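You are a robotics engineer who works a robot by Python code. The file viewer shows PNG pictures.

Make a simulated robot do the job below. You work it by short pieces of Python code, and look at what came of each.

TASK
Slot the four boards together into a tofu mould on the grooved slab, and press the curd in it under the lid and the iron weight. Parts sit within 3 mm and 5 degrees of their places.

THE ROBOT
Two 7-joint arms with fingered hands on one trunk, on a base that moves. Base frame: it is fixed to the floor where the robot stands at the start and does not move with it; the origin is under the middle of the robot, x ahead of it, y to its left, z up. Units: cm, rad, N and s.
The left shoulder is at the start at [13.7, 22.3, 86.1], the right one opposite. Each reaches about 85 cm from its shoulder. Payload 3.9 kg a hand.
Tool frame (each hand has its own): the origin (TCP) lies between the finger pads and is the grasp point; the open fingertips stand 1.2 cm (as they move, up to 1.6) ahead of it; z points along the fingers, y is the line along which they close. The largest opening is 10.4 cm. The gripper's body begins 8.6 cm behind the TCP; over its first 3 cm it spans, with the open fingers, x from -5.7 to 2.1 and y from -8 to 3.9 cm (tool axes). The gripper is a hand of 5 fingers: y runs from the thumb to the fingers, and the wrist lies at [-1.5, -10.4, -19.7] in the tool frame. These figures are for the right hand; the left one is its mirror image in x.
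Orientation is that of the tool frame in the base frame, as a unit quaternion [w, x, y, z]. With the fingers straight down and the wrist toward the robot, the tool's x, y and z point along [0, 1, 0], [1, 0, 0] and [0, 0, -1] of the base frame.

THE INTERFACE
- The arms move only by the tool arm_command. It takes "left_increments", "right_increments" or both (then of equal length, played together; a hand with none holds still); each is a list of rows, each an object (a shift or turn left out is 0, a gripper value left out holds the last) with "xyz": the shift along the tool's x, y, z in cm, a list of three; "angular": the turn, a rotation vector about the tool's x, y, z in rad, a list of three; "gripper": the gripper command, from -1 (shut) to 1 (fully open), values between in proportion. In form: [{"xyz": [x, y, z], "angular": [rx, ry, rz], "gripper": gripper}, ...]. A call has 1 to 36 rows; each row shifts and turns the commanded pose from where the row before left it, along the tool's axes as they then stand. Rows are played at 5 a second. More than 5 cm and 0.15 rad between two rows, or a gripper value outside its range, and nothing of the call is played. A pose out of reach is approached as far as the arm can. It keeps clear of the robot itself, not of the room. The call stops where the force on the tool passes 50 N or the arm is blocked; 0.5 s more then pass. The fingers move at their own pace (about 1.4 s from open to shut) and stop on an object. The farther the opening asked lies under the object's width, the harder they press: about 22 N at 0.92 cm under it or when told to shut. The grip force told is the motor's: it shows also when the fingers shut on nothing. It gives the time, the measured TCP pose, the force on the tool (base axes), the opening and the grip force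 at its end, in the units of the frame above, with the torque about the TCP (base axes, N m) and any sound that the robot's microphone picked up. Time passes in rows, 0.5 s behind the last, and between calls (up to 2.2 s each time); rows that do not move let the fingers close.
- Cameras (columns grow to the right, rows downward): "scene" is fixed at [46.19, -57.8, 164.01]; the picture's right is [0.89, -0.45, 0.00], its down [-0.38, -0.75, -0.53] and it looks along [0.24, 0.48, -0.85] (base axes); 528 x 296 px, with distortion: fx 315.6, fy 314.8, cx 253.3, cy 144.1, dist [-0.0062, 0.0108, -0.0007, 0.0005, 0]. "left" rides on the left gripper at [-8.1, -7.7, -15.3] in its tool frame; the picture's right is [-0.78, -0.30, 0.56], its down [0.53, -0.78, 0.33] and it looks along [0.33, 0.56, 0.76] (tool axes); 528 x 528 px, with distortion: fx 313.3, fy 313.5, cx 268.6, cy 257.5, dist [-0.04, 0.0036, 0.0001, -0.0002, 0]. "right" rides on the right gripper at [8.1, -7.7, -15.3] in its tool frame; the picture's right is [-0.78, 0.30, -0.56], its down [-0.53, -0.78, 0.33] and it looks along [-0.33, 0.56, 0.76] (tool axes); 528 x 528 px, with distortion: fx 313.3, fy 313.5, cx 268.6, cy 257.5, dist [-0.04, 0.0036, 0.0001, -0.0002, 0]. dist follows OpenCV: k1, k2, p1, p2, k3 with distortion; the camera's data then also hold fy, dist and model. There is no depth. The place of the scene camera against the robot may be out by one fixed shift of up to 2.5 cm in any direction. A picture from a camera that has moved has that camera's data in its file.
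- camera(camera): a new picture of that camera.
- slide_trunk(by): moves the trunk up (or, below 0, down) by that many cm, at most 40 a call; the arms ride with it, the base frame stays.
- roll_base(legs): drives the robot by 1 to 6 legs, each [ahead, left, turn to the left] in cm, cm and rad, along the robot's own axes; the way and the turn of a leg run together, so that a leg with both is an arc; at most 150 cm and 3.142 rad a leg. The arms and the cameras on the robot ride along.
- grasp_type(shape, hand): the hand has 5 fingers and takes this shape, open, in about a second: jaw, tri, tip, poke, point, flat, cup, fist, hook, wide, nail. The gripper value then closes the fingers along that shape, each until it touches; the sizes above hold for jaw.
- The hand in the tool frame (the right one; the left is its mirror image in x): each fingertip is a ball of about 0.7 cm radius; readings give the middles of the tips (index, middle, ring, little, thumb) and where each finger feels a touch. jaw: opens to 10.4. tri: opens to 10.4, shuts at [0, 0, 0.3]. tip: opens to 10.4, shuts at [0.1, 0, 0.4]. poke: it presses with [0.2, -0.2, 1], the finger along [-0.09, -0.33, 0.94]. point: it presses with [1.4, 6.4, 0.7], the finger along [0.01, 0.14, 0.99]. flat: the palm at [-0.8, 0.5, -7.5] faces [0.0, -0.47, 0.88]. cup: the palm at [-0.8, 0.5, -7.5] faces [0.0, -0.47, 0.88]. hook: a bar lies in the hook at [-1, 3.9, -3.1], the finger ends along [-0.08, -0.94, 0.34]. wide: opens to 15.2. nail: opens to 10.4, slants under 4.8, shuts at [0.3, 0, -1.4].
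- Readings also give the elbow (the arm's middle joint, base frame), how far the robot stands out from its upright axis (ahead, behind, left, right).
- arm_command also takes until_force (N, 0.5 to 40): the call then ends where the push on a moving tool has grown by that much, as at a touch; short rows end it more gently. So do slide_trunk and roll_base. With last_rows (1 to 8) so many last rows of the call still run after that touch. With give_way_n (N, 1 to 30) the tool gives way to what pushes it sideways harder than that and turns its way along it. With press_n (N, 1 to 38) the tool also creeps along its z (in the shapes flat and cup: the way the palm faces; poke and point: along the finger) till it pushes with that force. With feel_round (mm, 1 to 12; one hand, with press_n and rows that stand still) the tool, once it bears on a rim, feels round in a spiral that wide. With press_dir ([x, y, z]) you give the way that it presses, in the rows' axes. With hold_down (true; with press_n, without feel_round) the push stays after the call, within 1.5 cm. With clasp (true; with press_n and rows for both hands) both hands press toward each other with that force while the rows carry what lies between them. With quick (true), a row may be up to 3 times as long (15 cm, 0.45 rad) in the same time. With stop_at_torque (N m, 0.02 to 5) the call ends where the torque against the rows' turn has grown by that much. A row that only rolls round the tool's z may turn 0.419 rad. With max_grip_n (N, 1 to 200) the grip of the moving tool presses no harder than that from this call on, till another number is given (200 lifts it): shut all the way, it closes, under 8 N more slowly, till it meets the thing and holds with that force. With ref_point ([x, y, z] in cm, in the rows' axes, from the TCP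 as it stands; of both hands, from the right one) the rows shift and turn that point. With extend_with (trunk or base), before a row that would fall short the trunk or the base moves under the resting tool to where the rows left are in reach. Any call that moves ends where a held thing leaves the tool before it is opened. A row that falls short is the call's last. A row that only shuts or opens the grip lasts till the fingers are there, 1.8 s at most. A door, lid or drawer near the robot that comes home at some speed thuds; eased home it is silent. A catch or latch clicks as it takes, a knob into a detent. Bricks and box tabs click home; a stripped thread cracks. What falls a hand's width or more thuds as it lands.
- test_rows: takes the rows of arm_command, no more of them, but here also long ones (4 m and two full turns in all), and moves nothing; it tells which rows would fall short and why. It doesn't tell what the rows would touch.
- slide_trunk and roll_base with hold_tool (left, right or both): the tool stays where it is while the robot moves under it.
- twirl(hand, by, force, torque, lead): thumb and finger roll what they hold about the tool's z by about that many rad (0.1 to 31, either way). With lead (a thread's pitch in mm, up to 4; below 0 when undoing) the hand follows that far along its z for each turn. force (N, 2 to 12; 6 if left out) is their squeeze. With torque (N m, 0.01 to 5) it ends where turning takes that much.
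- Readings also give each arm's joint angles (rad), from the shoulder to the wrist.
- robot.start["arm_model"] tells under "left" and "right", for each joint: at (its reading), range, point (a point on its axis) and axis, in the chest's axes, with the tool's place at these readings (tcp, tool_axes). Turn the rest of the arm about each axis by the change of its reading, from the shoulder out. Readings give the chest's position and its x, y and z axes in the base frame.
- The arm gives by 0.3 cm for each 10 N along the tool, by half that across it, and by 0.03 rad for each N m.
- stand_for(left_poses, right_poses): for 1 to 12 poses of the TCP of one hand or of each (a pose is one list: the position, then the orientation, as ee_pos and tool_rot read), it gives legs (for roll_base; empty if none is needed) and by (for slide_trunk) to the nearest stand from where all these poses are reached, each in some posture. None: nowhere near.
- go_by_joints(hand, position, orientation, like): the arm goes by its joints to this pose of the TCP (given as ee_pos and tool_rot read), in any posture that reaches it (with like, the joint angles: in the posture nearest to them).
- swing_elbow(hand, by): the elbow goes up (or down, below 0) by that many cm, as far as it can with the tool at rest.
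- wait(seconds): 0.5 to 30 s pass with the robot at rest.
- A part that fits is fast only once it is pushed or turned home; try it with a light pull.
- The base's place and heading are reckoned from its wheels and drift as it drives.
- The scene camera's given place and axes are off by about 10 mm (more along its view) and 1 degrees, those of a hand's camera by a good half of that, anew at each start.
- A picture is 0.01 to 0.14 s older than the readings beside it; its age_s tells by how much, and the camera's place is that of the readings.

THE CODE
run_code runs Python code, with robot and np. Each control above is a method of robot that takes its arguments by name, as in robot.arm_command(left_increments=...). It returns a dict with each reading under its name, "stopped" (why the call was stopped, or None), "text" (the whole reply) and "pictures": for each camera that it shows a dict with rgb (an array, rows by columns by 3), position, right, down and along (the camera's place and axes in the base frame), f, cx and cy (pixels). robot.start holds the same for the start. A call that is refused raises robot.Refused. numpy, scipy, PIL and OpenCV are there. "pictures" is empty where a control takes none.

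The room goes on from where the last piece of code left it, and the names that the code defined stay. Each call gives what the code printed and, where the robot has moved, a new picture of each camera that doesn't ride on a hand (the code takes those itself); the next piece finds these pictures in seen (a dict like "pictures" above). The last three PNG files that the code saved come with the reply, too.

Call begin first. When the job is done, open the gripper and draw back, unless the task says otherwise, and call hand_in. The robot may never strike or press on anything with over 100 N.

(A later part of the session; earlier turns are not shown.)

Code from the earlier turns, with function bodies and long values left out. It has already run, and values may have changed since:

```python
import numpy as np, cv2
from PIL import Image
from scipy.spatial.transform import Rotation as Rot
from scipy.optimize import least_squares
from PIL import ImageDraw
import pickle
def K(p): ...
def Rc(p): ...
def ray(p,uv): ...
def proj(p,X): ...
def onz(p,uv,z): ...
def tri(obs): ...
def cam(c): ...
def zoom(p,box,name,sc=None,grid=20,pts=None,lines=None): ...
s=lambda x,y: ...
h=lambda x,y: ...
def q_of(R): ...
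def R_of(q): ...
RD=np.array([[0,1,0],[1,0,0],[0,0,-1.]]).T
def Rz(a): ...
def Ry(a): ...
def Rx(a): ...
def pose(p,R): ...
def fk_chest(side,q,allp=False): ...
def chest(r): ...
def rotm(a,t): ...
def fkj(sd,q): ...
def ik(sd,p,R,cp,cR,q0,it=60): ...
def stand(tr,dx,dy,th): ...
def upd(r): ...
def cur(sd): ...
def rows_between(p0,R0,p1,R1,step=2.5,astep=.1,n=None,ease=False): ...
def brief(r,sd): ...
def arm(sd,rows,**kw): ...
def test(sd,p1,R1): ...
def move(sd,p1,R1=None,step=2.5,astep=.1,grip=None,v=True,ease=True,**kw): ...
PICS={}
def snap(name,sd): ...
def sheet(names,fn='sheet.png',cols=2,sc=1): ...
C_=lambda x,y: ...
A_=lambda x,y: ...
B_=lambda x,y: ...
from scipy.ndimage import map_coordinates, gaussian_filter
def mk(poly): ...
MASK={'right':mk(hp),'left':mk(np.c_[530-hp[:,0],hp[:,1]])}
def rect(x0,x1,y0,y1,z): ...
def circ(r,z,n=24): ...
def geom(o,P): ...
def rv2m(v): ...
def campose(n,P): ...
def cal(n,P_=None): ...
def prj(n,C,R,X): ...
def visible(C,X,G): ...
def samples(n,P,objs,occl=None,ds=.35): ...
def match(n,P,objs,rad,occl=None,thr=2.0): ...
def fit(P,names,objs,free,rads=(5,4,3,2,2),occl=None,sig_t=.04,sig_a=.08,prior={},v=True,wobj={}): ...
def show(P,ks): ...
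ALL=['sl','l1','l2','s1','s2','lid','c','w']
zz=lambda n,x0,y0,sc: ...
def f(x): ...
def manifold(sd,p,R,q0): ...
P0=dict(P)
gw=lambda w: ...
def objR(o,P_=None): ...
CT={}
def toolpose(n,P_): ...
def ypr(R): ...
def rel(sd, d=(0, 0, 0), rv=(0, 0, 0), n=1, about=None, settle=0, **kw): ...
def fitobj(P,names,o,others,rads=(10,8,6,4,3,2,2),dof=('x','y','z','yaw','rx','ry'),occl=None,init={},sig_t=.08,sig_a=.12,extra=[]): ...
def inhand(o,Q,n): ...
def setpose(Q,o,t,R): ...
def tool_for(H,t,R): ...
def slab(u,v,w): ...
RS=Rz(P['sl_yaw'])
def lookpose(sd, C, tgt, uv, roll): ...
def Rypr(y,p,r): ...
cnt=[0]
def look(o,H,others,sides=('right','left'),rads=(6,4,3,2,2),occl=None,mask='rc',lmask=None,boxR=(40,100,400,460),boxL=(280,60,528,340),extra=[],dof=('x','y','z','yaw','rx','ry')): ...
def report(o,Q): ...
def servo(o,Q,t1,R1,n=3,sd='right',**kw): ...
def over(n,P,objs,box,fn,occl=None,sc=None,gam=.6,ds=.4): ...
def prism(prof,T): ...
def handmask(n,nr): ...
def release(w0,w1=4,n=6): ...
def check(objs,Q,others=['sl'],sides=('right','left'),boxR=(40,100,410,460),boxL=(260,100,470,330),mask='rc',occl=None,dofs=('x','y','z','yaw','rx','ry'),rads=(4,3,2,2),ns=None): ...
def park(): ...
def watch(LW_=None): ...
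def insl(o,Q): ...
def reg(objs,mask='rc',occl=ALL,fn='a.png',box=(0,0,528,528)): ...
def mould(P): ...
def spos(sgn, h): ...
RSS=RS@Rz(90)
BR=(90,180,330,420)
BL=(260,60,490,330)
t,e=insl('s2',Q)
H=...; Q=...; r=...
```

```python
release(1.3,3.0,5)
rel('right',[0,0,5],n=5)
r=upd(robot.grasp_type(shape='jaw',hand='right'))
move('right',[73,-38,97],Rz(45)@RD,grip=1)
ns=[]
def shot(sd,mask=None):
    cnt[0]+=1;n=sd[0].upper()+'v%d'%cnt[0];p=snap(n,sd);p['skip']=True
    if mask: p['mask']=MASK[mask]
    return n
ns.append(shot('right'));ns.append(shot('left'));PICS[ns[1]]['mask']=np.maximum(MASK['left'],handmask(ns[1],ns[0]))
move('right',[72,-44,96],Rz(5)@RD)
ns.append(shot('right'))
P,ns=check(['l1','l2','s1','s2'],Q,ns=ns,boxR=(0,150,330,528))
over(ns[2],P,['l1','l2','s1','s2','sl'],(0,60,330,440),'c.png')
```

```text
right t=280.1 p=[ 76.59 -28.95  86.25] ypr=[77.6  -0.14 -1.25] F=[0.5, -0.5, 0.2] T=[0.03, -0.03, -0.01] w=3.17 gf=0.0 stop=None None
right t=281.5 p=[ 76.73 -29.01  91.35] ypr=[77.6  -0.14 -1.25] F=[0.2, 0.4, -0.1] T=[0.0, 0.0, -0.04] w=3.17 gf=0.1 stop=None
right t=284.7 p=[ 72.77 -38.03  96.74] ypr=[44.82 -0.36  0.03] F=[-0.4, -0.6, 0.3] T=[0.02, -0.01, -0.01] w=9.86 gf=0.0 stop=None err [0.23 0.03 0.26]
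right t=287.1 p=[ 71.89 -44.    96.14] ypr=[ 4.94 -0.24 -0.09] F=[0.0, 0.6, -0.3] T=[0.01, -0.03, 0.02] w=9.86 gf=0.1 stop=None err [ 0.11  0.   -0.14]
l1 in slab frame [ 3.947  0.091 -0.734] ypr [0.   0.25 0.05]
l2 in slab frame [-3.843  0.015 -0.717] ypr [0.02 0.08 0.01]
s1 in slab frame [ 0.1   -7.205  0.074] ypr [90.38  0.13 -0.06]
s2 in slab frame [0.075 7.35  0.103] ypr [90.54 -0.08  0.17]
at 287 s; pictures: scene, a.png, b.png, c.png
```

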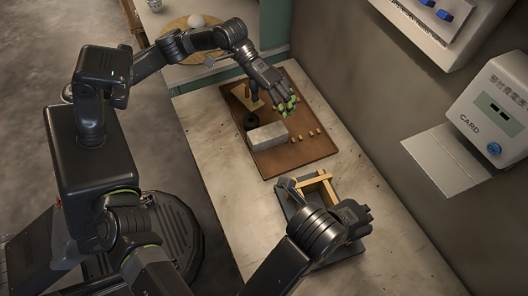

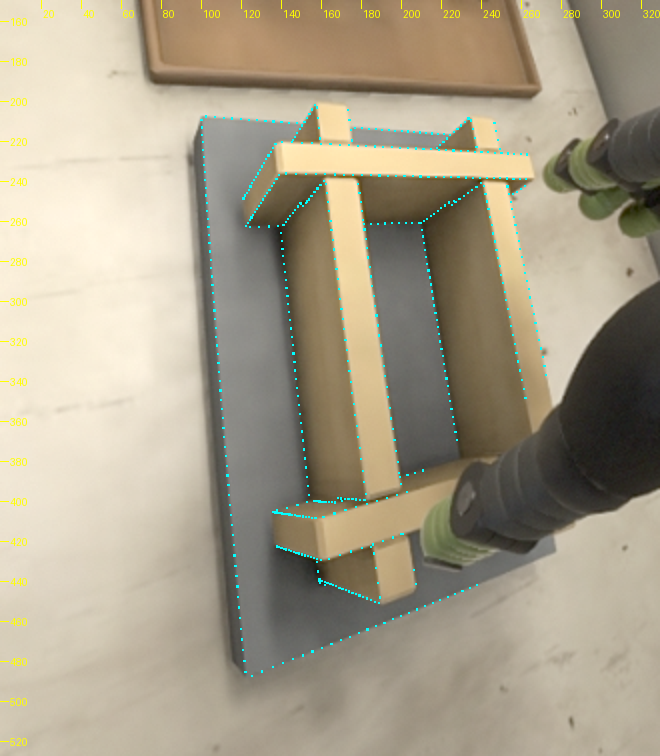

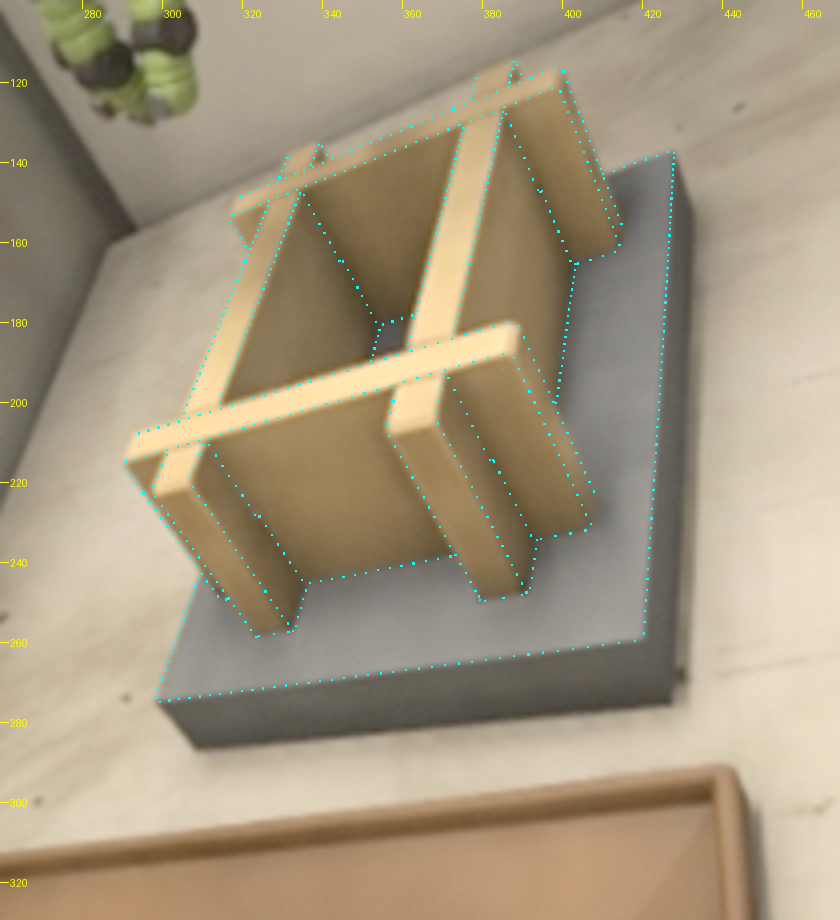

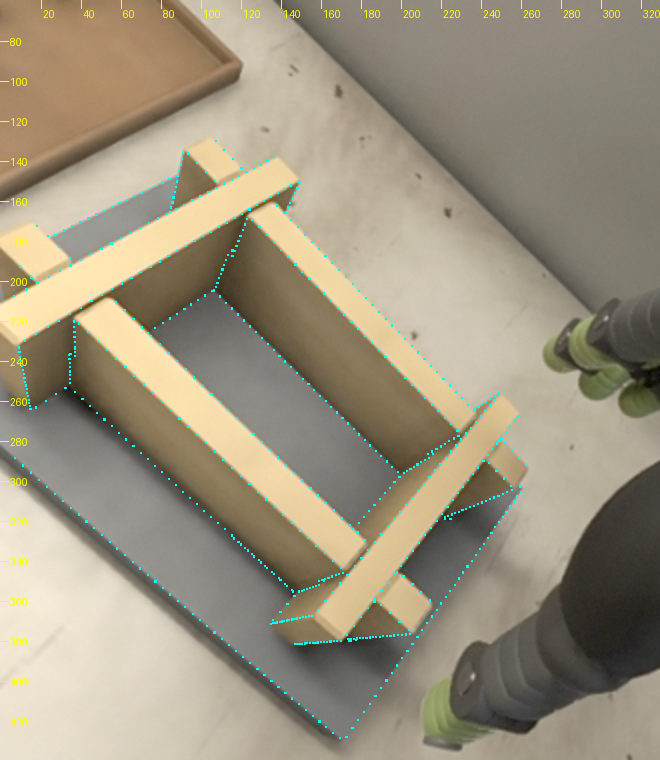

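```python
pickle.dump((P,{k:{a:b for a,b in v.items() if a!='g'} for k,v in PICS.items()}),open('cal.pkl','wb'))
SIL={}
_geom0=geom
def curd_edges(P,C):
    # outline of a rounded box seen from C, as 3D segments (fixed order: 12 edges x 2 sides)
    r=P['c_r'];W,L,Hh=P['c_W']/2-r,P['c_L']/2-r,P['c_H']
    _,_,R,t=_geom0('c',P);c=R.T@(C-t);E=[];ok=[]
    lo=np.array([-W,-L,-Hh+r]);hi=np.array([W,L,-r])
    for ax in range(3):
        i,j=[k for k in range(3) if k!=ax]
        for si in(-1,1):
            for sj in(-1,1):
                a=lo.copy();a[i]=hi[i] if si>0 else lo[i];a[j]=hi[j] if sj>0 else lo[j];b=a.copy();b[ax]=hi[ax]
                v=c-a;v[ax]=0;d=np.linalg.norm(v);v/=d;w=np.zeros(3);w[i]=-v[j];w[j]=v[i]
                for s_ in(-1,1):
                    n=v*r/d+s_*w*np.sqrt(1-(r/d)**2);E.append([a+r*n,b+r*n]);ok.append(n[i]*si>0 and n[j]*sj>0)
    return np.array(E)@R.T+t,np.array(ok)
def curd_samples(n,P,occl):
    C,R=campose(n,P);E,ok=curd_edges(P,C);ei=[];fr=[]
    for i in np.where(ok)[0]:
        k=int(np.linalg.norm(E[i,1]-E[i,0])/.3);ei+=[i]*k;fr+=list(np.linspace(.03,.97,k))
    ei=np.array(ei);fr=np.array(fr);X=E[ei,0]+(E[ei,1]-E[ei,0])*fr[:,None];d=E[ei,1]-E[ei,0];d/=np.linalg.norm(d,axis=1)[:,None]
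    uv=prj(n,C,R,X);tv=prj(n,C,R,X+d*.05)-uv;tv/=np.linalg.norm(tv,axis=1)[:,None];Y=(X-C)@R.T
    p=PICS[n];M=p.get('mask',MASK[p['side']])
    o=visible(C,X,{k:geom(k,P) for k in occl if k!='c'})&(uv>6).all(1)&(uv<521).all(1)&(Y[:,2]>3)&(np.abs(Y[:,:2]/Y[:,2:]).max(1)<1.1)
    ii=np.clip(uv.round().astype(int),0,527);o&=M[ii[:,1],ii[:,0]]==0
    return ei[o],fr[o],uv[o],tv[o]
def edge_search(n,uv,tv,rad):
    p=PICS[n]
    if 'g' not in p: p['g']=[gaussian_filter(p['rgb'][...,c].astype(float),.6) for c in range(3)]
    nv=np.c_[-tv[:,1],tv[:,0]];ts=np.arange(-rad-.75,rad+.76,.25);prof=0
    for w in(-1,0,1):
        Qq=uv[:,None]+nv[:,None]*ts[None,:,None]+tv[:,None]*w
        prof=prof+np.stack([map_coordinates(g,[Qq[...,1],Qq[...,0]],order=1,mode='nearest') for g in p['g']],-1)/3
    ch=prof/(prof.sum(-1,keepdims=True)+15)*400
    ft=np.concatenate([prof*.5,ch],-1)
    gr=np.linalg.norm(ft[:,4:]-ft[:,:-4],axis=-1)/1.73;tt=ts[2:-2]
    pk=np.zeros_like(gr,bool);pk[:,1:-1]=(gr[:,1:-1]>=gr[:,:-2])&(gr[:,1:-1]>gr[:,2:])
    sc=np.where(pk,gr*np.exp(-.5*(tt/(rad*.9))**2),0);j=sc.argmax(1);b=gr[np.arange(len(j)),j]
    return uv+nv*tt[j][:,None],nv,np.where(sc.max(1)>0,np.clip((b-2)/8,0,1),0)
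def fitcurd(P,names,free,occl,rads=(5,4,3,2,2),sg=1.):
    P=dict(P);x0=np.array([P[k] for k in free]);S=np.array([4 if k[-2:] in('aw','rx','ry') else sg for k in free])
    for rad in rads:
        M={}
        for n in names:
            ei,fr,uv,tv=curd_samples(n,P,occl)
            if len(ei): M[n]=(ei,fr)+edge_search(n,uv,tv,rad)
        def f(x):
            Q=dict(P);Q.update(zip(free,x));rr=[(x-x0)/S]
            for n,(ei,fr,m,nv,w) in M.items():
                C,R=campose(n,Q);E,_=curd_edges(Q,C);X=E[ei,0]+(E[ei,1]-E[ei,0])*fr[:,None];rr.append(((prj(n,C,R,X)-m)*nv).sum(1)*np.sqrt(w))
            return np.concatenate(rr)
        s_=least_squares(f,[P[k] for k in free],loss='cauchy',f_scale=max(.6,rad/4),max_nfev=12);P.update(zip(free,s_.x))
    P['_sd']=dict(zip(free,np.sqrt(np.diag(np.linalg.inv(s_.jac.T@s_.jac)))));show(P,free);print('med',np.median(np.abs(s_.fun)))
    return P
def overc(n,P,occl,box,fn,objs=[]):
    if objs: over(n,P,objs,box,fn,occl=occl,gam=.8)
    else: zoom(PICS[n],box,fn)
    x0,y0,x1,y1=box;sc=max(1,int(1100/max(x1-x0,y1-y0)));im=Image.open(fn);d=ImageDraw.Draw(im)
    for u,v in curd_samples(n,P,occl)[2]:
        a,b=(u-x0+.5)*sc,(v-y0+.5)*sc;d.rectangle([a-.8,b-.8,a+.8,b+.8],fill=(255,0,0))
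    im.save(fn)
Pc=dict(P0);Pc.update(c_r=.5,c_W=5.8,c_L=12.35,c_H=5.,c_z=83.6)
Pc=fitcurd(Pc,['L2','L3','L4','L5','R2','R6','R7','R8','R9','R13','R22','R23'],['c_x','c_y','c_z','c_yaw','c_W','c_L','c_H','c_r'],ALL)
overc('R8',Pc,ALL,(30,200,230,330),'a.png');overc('L5',Pc,ALL,(260,180,420,300),'b.png');overc('R22',Pc,ALL,(60,210,230,370),'c.png')
```

```text
c_x=75.86±0.01 c_y=-7.48±0.00 c_z=83.98±0.03 c_yaw=84.91±0.08 c_W=5.73±0.02 c_L=12.37±0.02 c_H=5.41±0.06 c_r=0.64±0.05
med 0.23407583722080458
at 287 s; pictures: a.png, b.png, c.png
```

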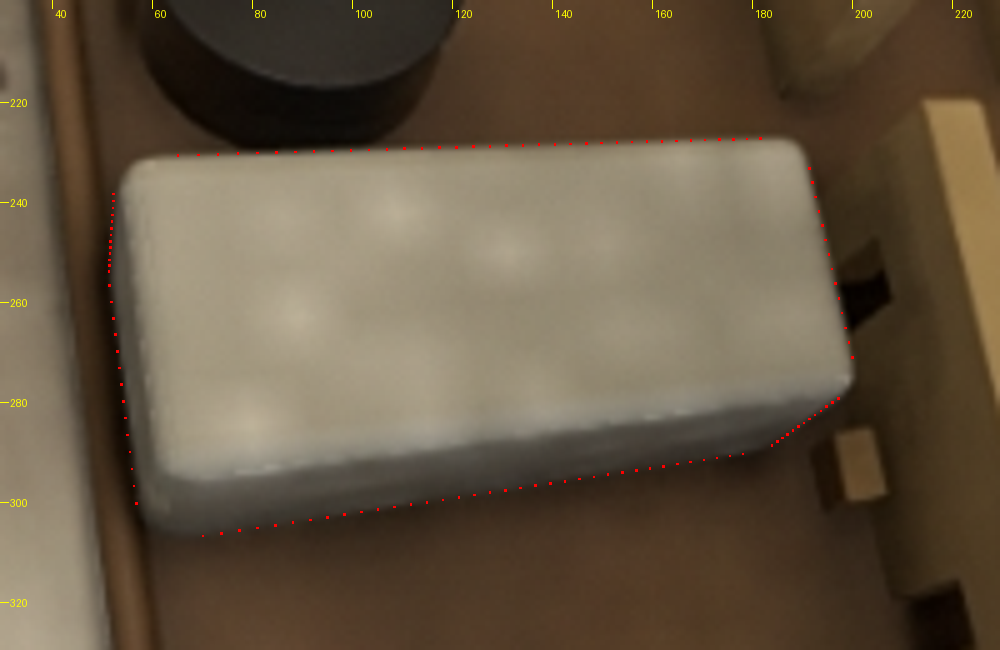

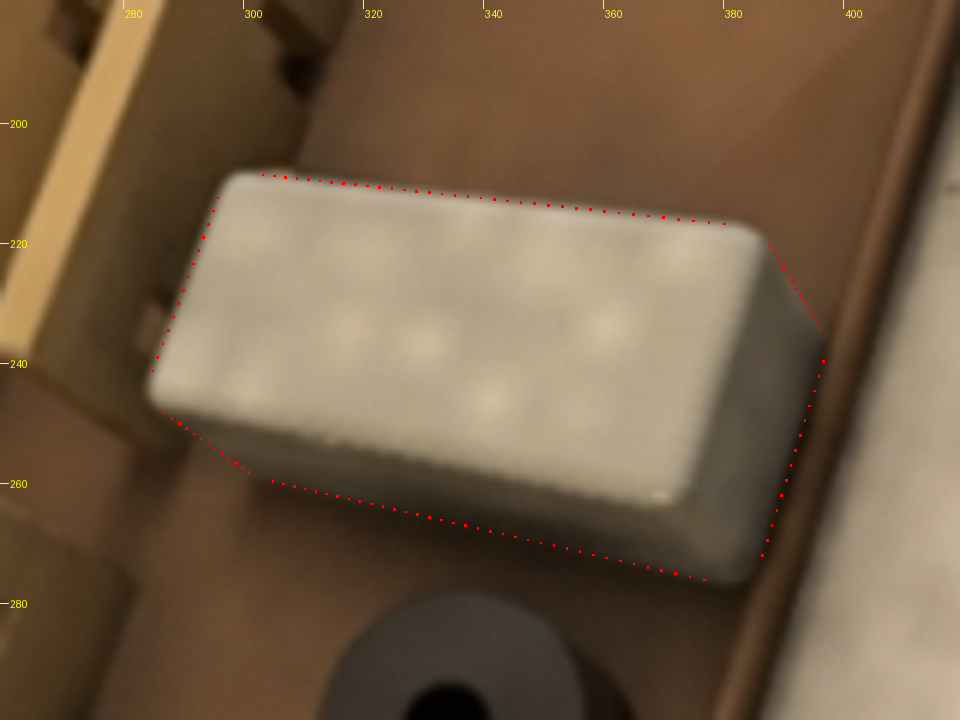

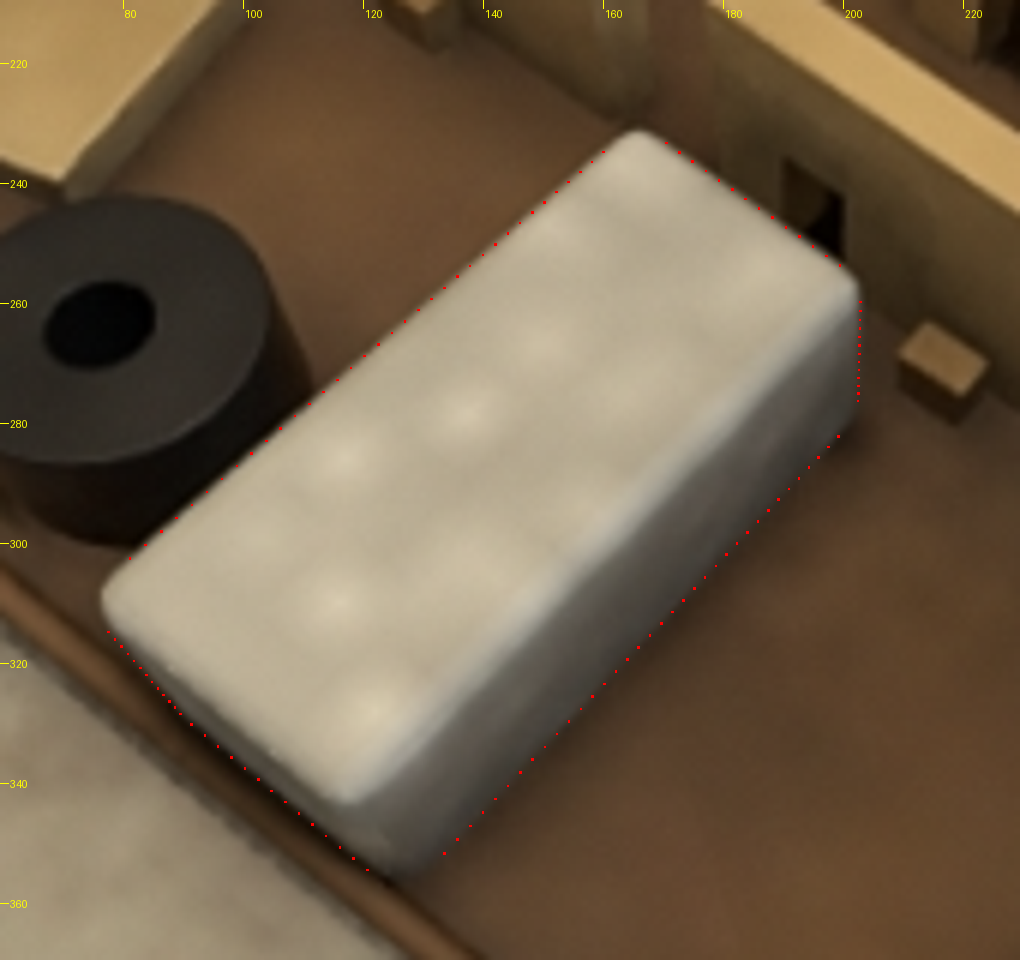

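```python
for k in ['c_x','c_y','c_z','c_yaw','c_W','c_L','c_H','c_r']: P[k]=Pc[k]
park()
r=upd(robot.grasp_type(shape='tri',hand='right'))
Rg=Rz(P['c_yaw'])@RD
pg=np.array([P['c_x'],P['c_y'],83.35])
move('right',[74,-22,95],Rz(45)@RD,grip=gw(7.3),v=False)
print(test('right',pg+[0,0,4],Rg))
r=move('right',pg+[0,0,4],Rg);print(r['right_joint angles'],r['right_elbow'],r['right_fingertips'])
def fmask(n):
    # own fingers in the right camera, from the fingertip readings
    rd=PICS[n]['rd'];tips=np.array(rd['right_fingertips']);t,Rt=CT['right'];m=mk([(335,200),(345,188),(390,188),(528,277),(528,528),(453,528),(448,490),(408,442),(383,374),(300,392),(280,350),(290,308),(323,283),(335,260)])
    caps=[(tips[4],tips[4]*[1,.9,1]+[0,-1.2,-2.5],.95),(tips[4]*[1,.9,1]+[0,-1.2,-2.5],np.array([0,-3.5,-8]),1.5)]
    for q in tips[:4]: caps+=[(q,q*[1,.8,1]+[0,2,-2],.95),(q*[1,.8,1]+[0,2,-2],np.array([q[0],3,-7]),1.1)]
    for a,b,rad in caps:
        for f_ in np.linspace(0,1,12):
            X=a+(b-a)*f_;z=(Rt@(X-t))[2];uv=prj(n,t,Rt,X);cv2.circle(m,(int(uv[0]),int(uv[1])),int(rad*313/z+2),1,-1)
    return m
def shotR():
    n=shot('right');PICS[n]['mask']=fmask(n);return n
n=shotR();Q=fit(P,[n],['lid','w'],[],rads=(4,3,2),occl=ALL,sig_t=.1,sig_a=.15,v=False);tp,tR=toolpose(n,Q);print(tp,ypr(tR))
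r=rel('right',pg-tp,Rot.from_matrix(Rg@tR.T).as_rotvec(degrees=True),n=10,until_force=2.5);print(r['right_fingertips'],r.get('right_touch'),r['right_joint angles'],r['right_elbow'])
n=shotR();Q=fit(P,[n],['lid','w'],[],rads=(4,3,2),occl=ALL,sig_t=.1,sig_a=.15,v=False);tp,tR=toolpose(n,Q);print(tp,ypr(tR),pg)
overc(n,Q,ALL,(0,0,528,528),'a.png',['lid','w'])
```

```text
left t=291.8 p=[ 57.98  28.16 104.87] ypr=[-34.97   0.31  -0.1 ] F=[0.4, -0.5, 0.4] T=[0.0, -0.02, 0.0] w=10.37 gf=0.1 stop=None err [ 0.02 -0.16  0.13]
every row is in reach
right fingertips at the last pose, as now bent (base frame): [[75.5, -3.2, 87.0], [77.2, -3.3, 87.0], [78.3, -8.5, 92.9], [79.4, -8.7, 93.7], [75.5, -12.0, 87.1]]
right t=298.9 p=[75.95 -7.52 87.34] ypr=[85.07  0.24  0.22] F=[0.3, 0.4, -1.5] T=[-0.03, 0.0, -0.03] w=7.37 gf=0.1 stop=None err [-0.09  0.04  0.01]
[2.25, 0.667, -1.559, 1.492, 2.182, -1.269, -0.648] [55.64, -38.85, 100.23] [[0.78, 4.32, 0.37], [-0.79, 4.44, 0.33], [-2.49, -0.67, -5.49], [-3.63, -0.74, -6.2], [-0.05, -4.47, 0.26]]
[75.945 -7.525 87.377] [84.9   0.13  0.07]
right t=301.3 p=[75.97 -7.45 83.39] ypr=[84.96 -0.14 -0.57] F=[-0.1, -0.3, -0.3] T=[0.01, -0.01, 0.0] w=7.37 gf=0.0 stop=None
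[[0.78, 4.32, 0.37], [-0.79, 4.44, 0.33], [-2.49, -0.67, -5.49], [-3.63, -0.74, -6.2], [-0.05, -4.47, 0.26]] None [2.176, 0.698, -1.567, 1.56, 2.124, -1.194, -0.654] [55.62, -39.89, 98.08]
[75.906 -7.52  83.376] [84.99 -0.07 -0.48] [75.859 -7.481 83.35 ]
at 301 s; pictures: scene, a.png
```

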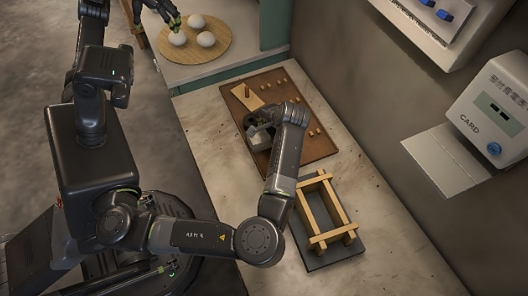

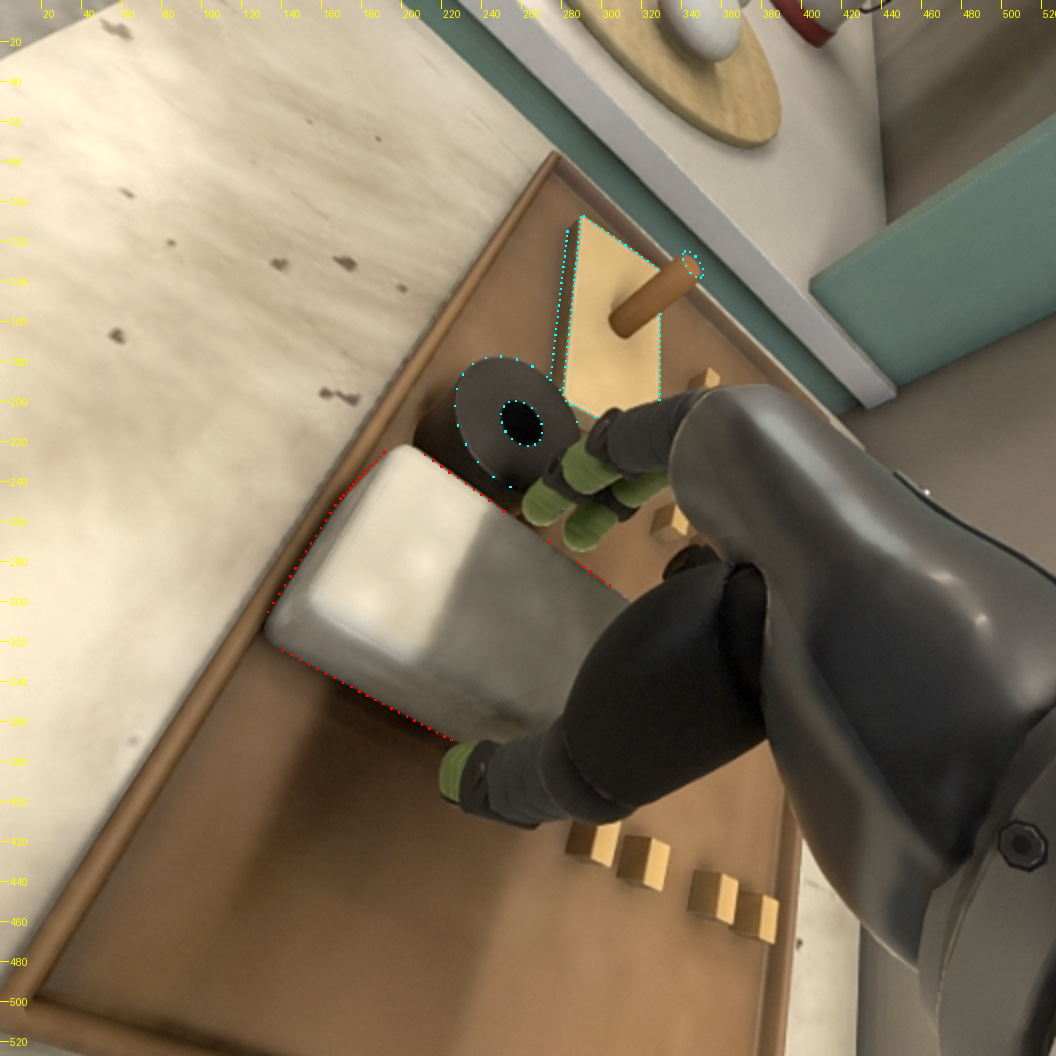

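```python
r=arm('right',[{'gripper':-1}],max_grip_n=6);print(brief(r,'right'))
r=arm('right',[{}]*5);print(brief(r,'right'),r['right_fingertips'],r.get('right_touch'),r['right_mean force'])
if r.get('right_touch') and sum(t is not None for t in r['right_touch'])>=3:
    r=rel('right',[0,0,1.0],n=7,settle=5);print(r['right_fingertips'],r.get('right_touch'),r['right_mean force'])
n=shotR();Q=fit(P,[n],['lid','w'],[],rads=(4,3,2),occl=ALL,sig_t=.1,sig_a=.15,v=False);tp,tR=toolpose(n,Q);print(tp,ypr(tR))
Q['c_z']+=tp[2]-83.376
Q=fitcurd(Q,[n],['c_x','c_y','c_z','c_yaw','c_rx','c_ry'],ALL,rads=(8,6,4,3,2),sg=.3)
overc(n,Q,ALL,(80,120,400,440),'a.png',['lid','w'])
```

```text
right t=303.1 p=[75.99 -7.41 83.37] ypr=[84.96 -0.14 -0.57] F=[0.0, 0.8, -0.8] T=[0.0, 0.0, 0.02] w=5.23 gf=6.4 stop=None
right t=304.2 p=[76.   -7.42 83.38] ypr=[84.96 -0.14 -0.57] F=[0.3, 1.0, 0.0] T=[0.07, 0.01, 0.02] w=5.2 gf=5.9 stop=None [[0.84, 3.21, 0.41], [-0.79, 3.19, 0.41], [-2.52, -0.43, -6.55], [-3.62, -0.58, -7.0], [-0.01, -3.6, 0.29]] [[0.9, 2.74, 0.4], [-0.78, 2.69, 0.41], None, None, [-0.07, -3.03, 0.27]] [0.15, 1.25, 0.15]
right t=306.7 p=[75.74 -7.73 84.41] ypr=[84.96 -0.14 -0.57] F=[0.7, 0.3, -2.8] T=[0.03, -0.01, 0.0] w=5.18 gf=5.8 stop=None
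[[0.84, 3.21, 0.41], [-0.79, 3.19, 0.41], [-2.52, -0.43, -6.55], [-3.62, -0.58, -7.0], [0.09, -3.63, 0.36]] [[0.88, 2.65, 0.34], [-0.75, 2.71, 0.31], None, None, [-0.02, -2.93, 0.31]] [-0.17, -0.19, -3.54]
[75.856 -7.651 84.497] [84.89 -0.06 -0.51]
c_x=75.87±0.07 c_y=-7.70±0.24 c_z=85.09±0.22 c_yaw=84.91±0.45 c_rx=0.98±0.71 c_ry=1.36±2.72
med 0.21435960500936724
at 307 s; pictures: scene, a.png
```

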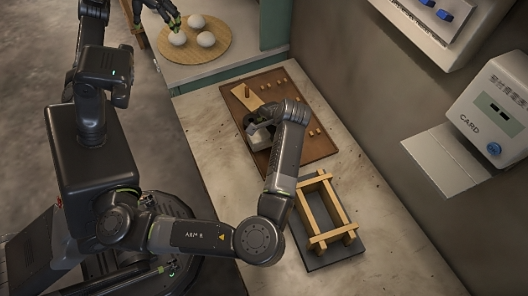

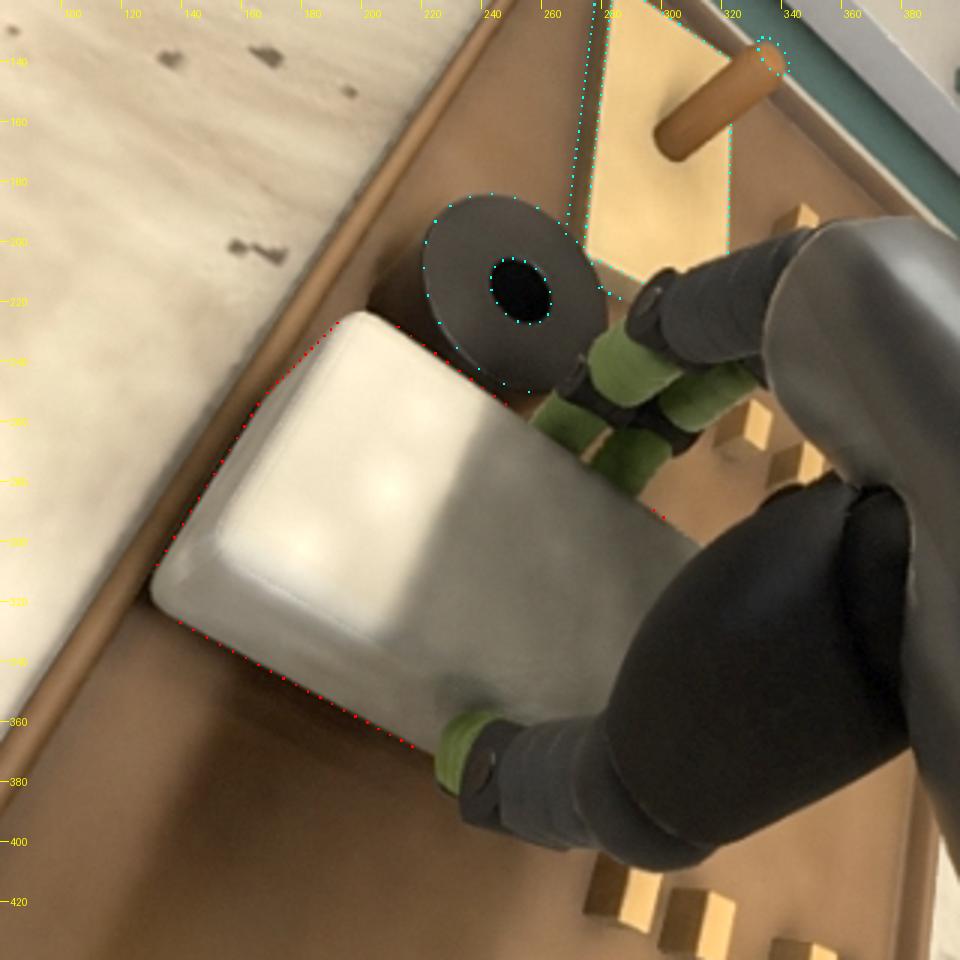

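```python
Hc=inhand('c',Q,n);print(Hc)
r=upd(robot.wait(seconds=4));print(brief(r,'right'),r['right_mean force'],r.get('right_touch'))
n2=shotR()
def drift(n1,n2,box):
    x0,y0,x1,y1=box;g=lambda n:cv2.cvtColor(PICS[n]['rgb'],cv2.COLOR_RGB2GRAY).astype(np.float32)
    a=g(n1)[y0:y1,x0:x1];b=g(n2)[y0-8:y1+8,x0-8:x1+8]
    a=cv2.resize(a,None,fx=5,fy=5,interpolation=cv2.INTER_CUBIC);b=cv2.resize(b,None,fx=5,fy=5,interpolation=cv2.INTER_CUBIC)
    m=cv2.matchTemplate(b,a,cv2.TM_CCOEFF_NORMED);_,v,_,l=cv2.minMaxLoc(m);return (l[0]/5-8,l[1]/5-8,round(v,3))
print(drift(n,n2,(185,215,215,240)),drift(n,n2,(145,285,185,320)))
nC=n2
```

```text
(array([-0.024, -0.042, -0.592]), array([[ 0.001,  1.   , -0.026],
       [ 1.   ,  0.   ,  0.025],
       [ 0.025, -0.026, -0.999]]))
right t=310.7 p=[75.74 -7.73 84.4 ] ypr=[84.96 -0.14 -0.57] F=[0.0, 1.4, -4.2] T=[-0.01, 0.0, 0.01] w=5.16 gf=6.1 stop=None [-0.02, -0.05, -3.85] [[0.87, 2.71, 0.48], [-0.75, 2.69, 0.44], None, None, [-0.06, -3.07, 0.33]]
(-0.5999999999999996, 1.4000000000000004, 0.999) (0.40000000000000036, 2.1999999999999993, 0.998)
at 311 s; pictures: scene
```

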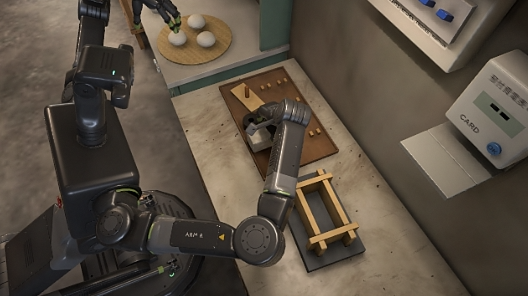

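```python
for i in range(3):
    r=upd(robot.wait(seconds=3));n3=shotR();print(r['right_grip_width'],r['right_mean force'],r.get('right_touch'),drift(n,n3,(185,215,215,240)),drift(n,n3,(145,285,185,320)))
zoom(PICS[n3],(80,120,400,440),'a.png')
```

```text
5.19 [0.03, -0.18, -3.82] [[0.94, 2.7, 0.45], [-0.74, 2.71, 0.44], None, None, [0.05, -2.99, 0.31]] (-0.40000000000000036, 0.5999999999999996, 0.999) (0.0, 1.0, 0.999)
5.23 [-0.11, 0.01, -3.79] [[0.89, 2.67, 0.36], [-0.77, 2.68, 0.33], None, None, [0.05, -2.97, 0.27]] (-0.40000000000000036, 0.1999999999999993, 0.999) (-0.40000000000000036, 0.5999999999999996, 0.999)
5.23 [-0.14, 0.03, -3.83] [[0.97, 2.68, 0.37], [-0.77, 2.75, 0.4], None, None, [0.08, -2.9, 0.31]] (-0.40000000000000036, 0.1999999999999993, 0.999) (-0.40000000000000036, 0.5999999999999996, 0.999)
at 320 s; pictures: scene, a.png
```

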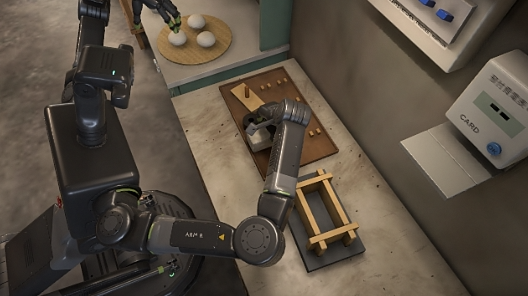

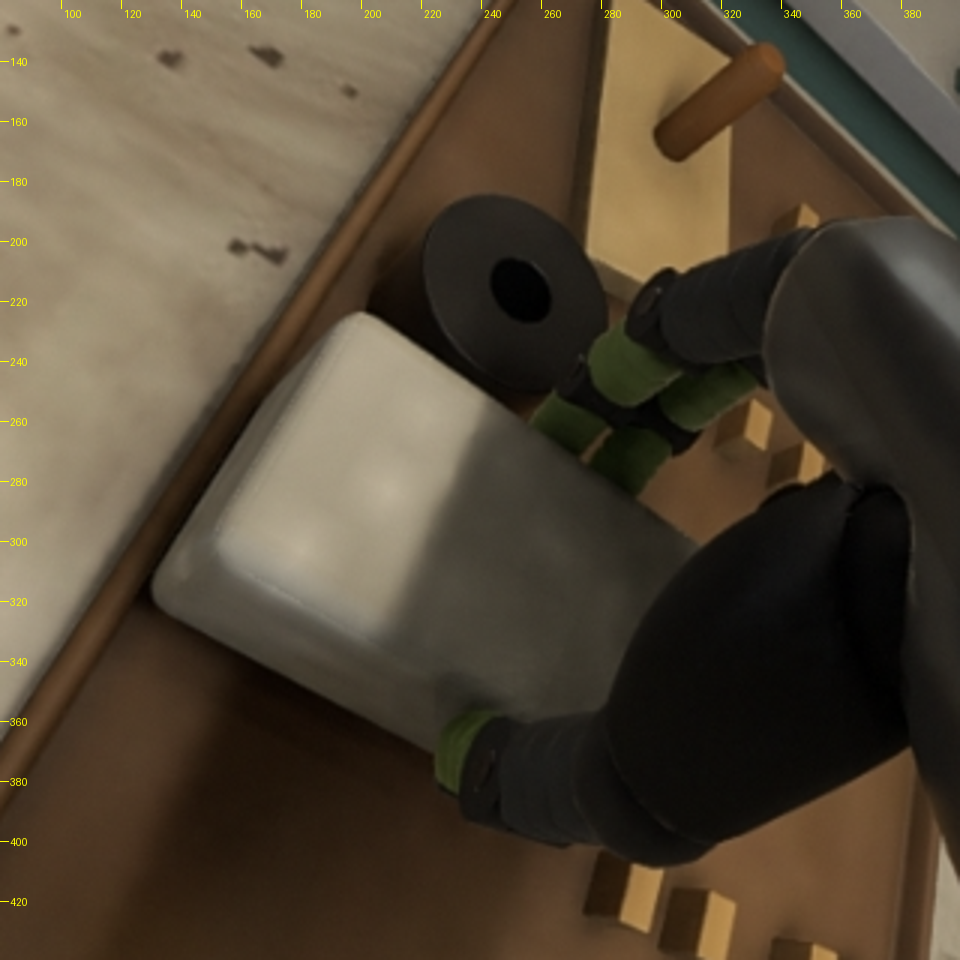

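```python
CAV=np.array([.05,.07])
tp,tR=cur('right')
move('right',[76,-10,88.5],tR,step=.7)
Rc1=RS@RD
r=move('right',[76,-12,89],Rc1,step=.7,astep=.05);print(r.get('right_touch'),r['right_joint angles'])
n3=shotR();print(drift(n,n3,(185,215,215,240)),drift(n,n3,(145,285,185,320)))
assert r['right_grip_width']>4.9
move('right',[76,-13,94.2],Rc1,step=.8,v=False)
Hc=(np.array([-.02,-.08,-.6]),np.array([[0,1,0],[1,0,0],[0,0,-1.]]))
p1,R1=tool_for(Hc,slab(*CAV,7+1.3+5.4),RS);print(p1)
r=move('right',p1,R1,step=1.2);print(r.get('right_touch'),r['right_joint angles'])
LW=(np.array([75,-11,96.]),Rypr(-70,-24,-5))
watch()
MO=['sl','l1','l2','s1','s2']
def lookc(Hc,rads=(8,6,4,3,2,2),BR=(60,140,400,480),BL=(260,60,490,330)):
    nr=shotR();nl=shot('left');PICS[nl]['mask']=np.maximum(MASK['left'],handmask(nl,nr))
    tp,tR=toolpose(nr,P);Q=dict(P);setpose(Q,'c',tp+tR@Hc[0],tR@Hc[1])
    Q=fit(Q,[nr,nl],MO,[],rads=(3,2,2),occl=MO+['c'],sig_t=.08,sig_a=.12,v=False)
    Q=fitcurd(Q,[nr,nl],['c_x','c_y','c_z','c_yaw','c_rx','c_ry'],MO,rads=rads,sg=.5);report('c',Q)
    overc(nr,Q,MO+['c'],BR,'a.png',MO);overc(nl,Q,MO+['c'],BL,'b.png',MO)
    return Q,inhand('c',Q,nr)
Q,Hc=lookc(Hc);print(Hc)
```

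```text
right t=322.1 p=[76.19 -9.86 88.47] ypr=[84.96 -0.13 -0.45] F=[0.7, 0.6, -3.4] T=[0.03, 0.0, -0.01] w=5.23 gf=6.1 stop=None err [-0.19 -0.14  0.03]
right t=329.7 p=[ 75.88 -11.9   89.06] ypr=[-9.01  0.31 -0.19] F=[-0.3, 0.3, -4.0] T=[0.02, -0.03, 0.0] w=5.11 gf=6.5 stop=None err [ 0.12 -0.1  -0.06]
[[0.93, 2.72, 0.38], [-0.8, 2.66, 0.48], None, None, [0.06, -2.89, 0.32]] [2.667, 0.646, -1.915, 1.892, 1.513, -1.361, 1.372]
(1.8000000000000007, 1.1999999999999993, 0.935) (0.40000000000000036, -1.7999999999999998, 0.986)
[ 75.431 -36.462  94.011]
right t=337.9 p=[ 75.36 -36.8   93.94] ypr=[-9.57 -0.09 -0.07] F=[-0.7, -0.2, -3.3] T=[-0.02, -0.05, 0.02] w=5.21 gf=5.9 stop=None err [0.07 0.34 0.07]
[[0.87, 2.74, 0.46], [-0.95, 2.69, 0.31], None, None, [0.01, -2.96, 0.29]] [2.604, 1.187, -1.703, 1.719, 1.475, -1.51, 0.67]
left t=342.8 p=[ 74.87 -11.14  95.99] ypr=[-70.23 -23.8   -4.92] F=[0.5, 0.3, 0.1] T=[0.01, 0.0, 0.01] w=10.37 gf=0.0 stop=None err [0.13 0.14 0.01]
c_x=75.30±0.07 c_y=-36.75±0.03 c_z=94.37±0.03 c_yaw=-9.23±0.36 c_rx=-0.24±0.38 c_ry=-0.42±0.96
med 0.19323466666287337
c in slab frame [ 0.049 -0.214 13.457] ypr [ 0.16 -0.42 -0.24]
(array([-0.025, -0.123, -0.392]), array([[ 0.006,  1.   ,  0.002],
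       [ 1.   , -0.006, -0.007],
       [-0.007,  0.002, -1.   ]]))
at 343 s; pictures: scene, a.png, b.png
```

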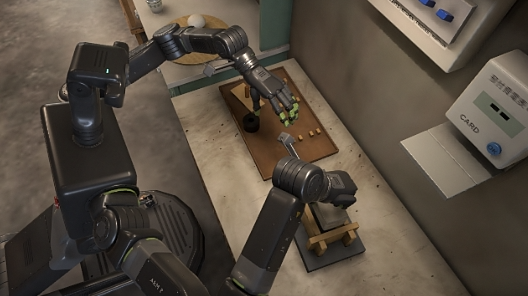

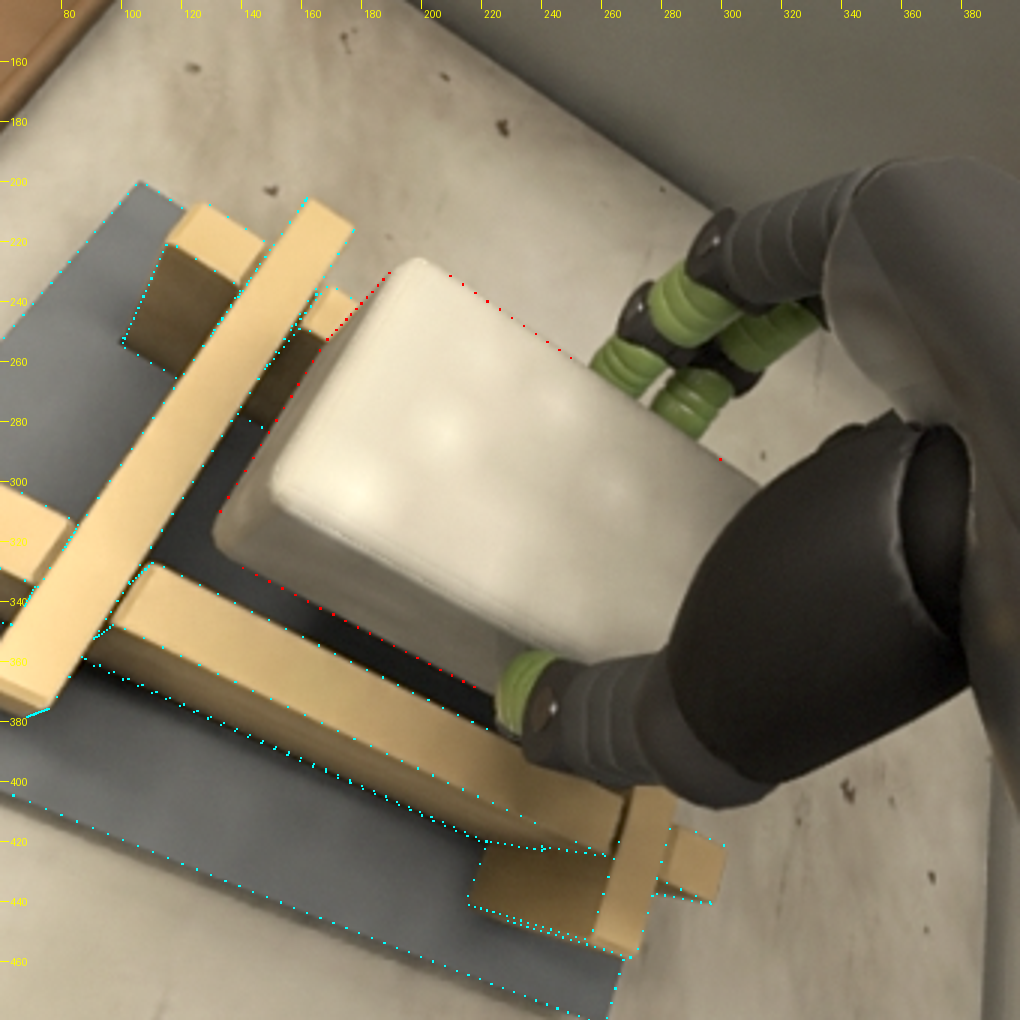

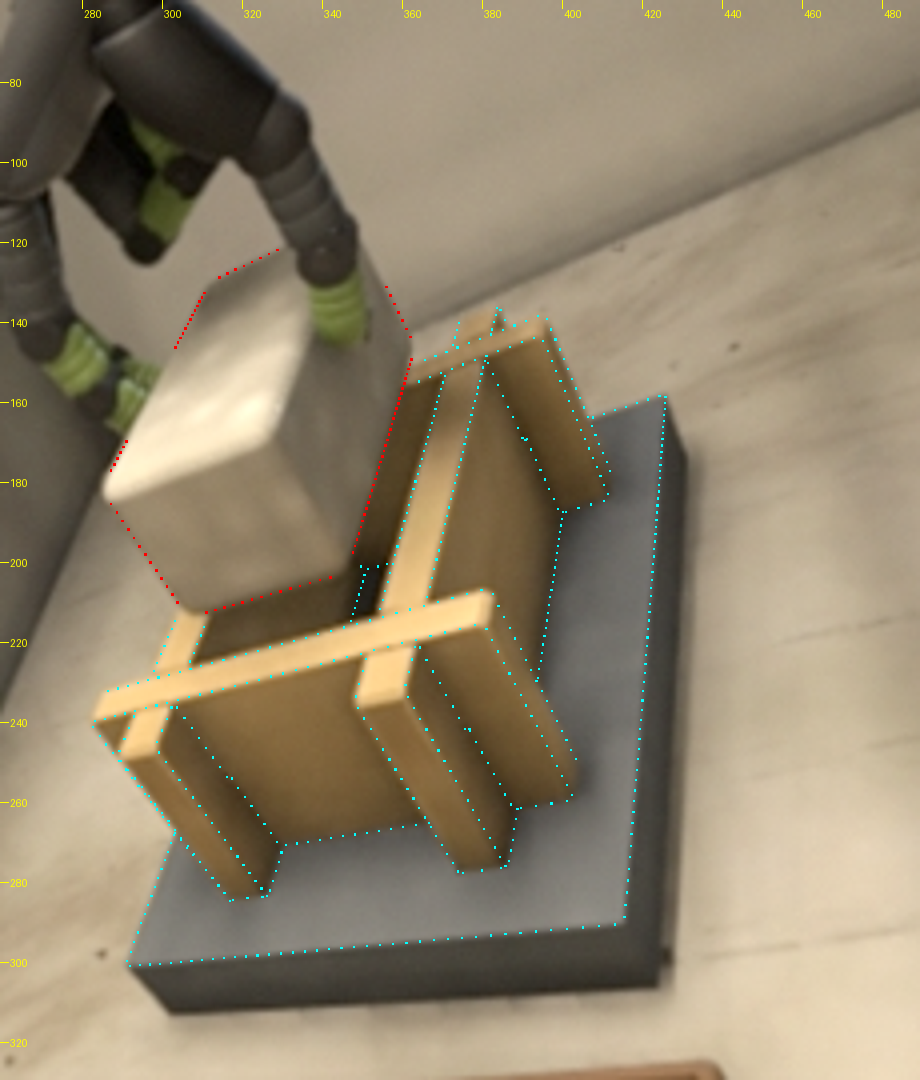

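```python
rel('right',RS@np.array([0,.27,-.5]),n=3)
r=rel('right',[0,0,-3.6],n=12,until_force=2.5);print(r.get('right_touch'))
Q,Hc=lookc(Hc,rads=(4,3,2,2));print(Hc)
```

```text
right t=343.7 p=[ 75.5  -36.51  93.47] ypr=[-9.57 -0.09 -0.07] F=[0.0, 0.5, -3.6] T=[0.0, -0.02, -0.02] w=5.21 gf=5.7 stop=None
right t=346.5 p=[ 75.57 -36.59  89.68] ypr=[-9.57  0.07 -0.09] F=[-0.1, -0.2, -3.7] T=[-0.05, 0.0, -0.01] w=5.21 gf=5.7 stop=None
[[0.88, 2.71, 0.46], [-0.93, 2.68, 0.35], None, None, [-0.06, -3.02, 0.28]]
c_x=75.36±0.08 c_y=-36.25±0.05 c_z=90.23±0.10 c_yaw=-9.03±0.54 c_rx=-0.30±0.57 c_ry=0.12±2.88
med 0.17032258171611983
c in slab frame [0.022 0.29  9.318] ypr [ 0.36  0.12 -0.3 ]
(array([ 0.185, -0.149, -0.454]), array([[ 0.01 ,  1.   ,  0.004],
       [ 1.   , -0.01 ,  0.003],
       [ 0.003,  0.004, -1.   ]]))
at 346 s; pictures: scene, a.png, b.png
```

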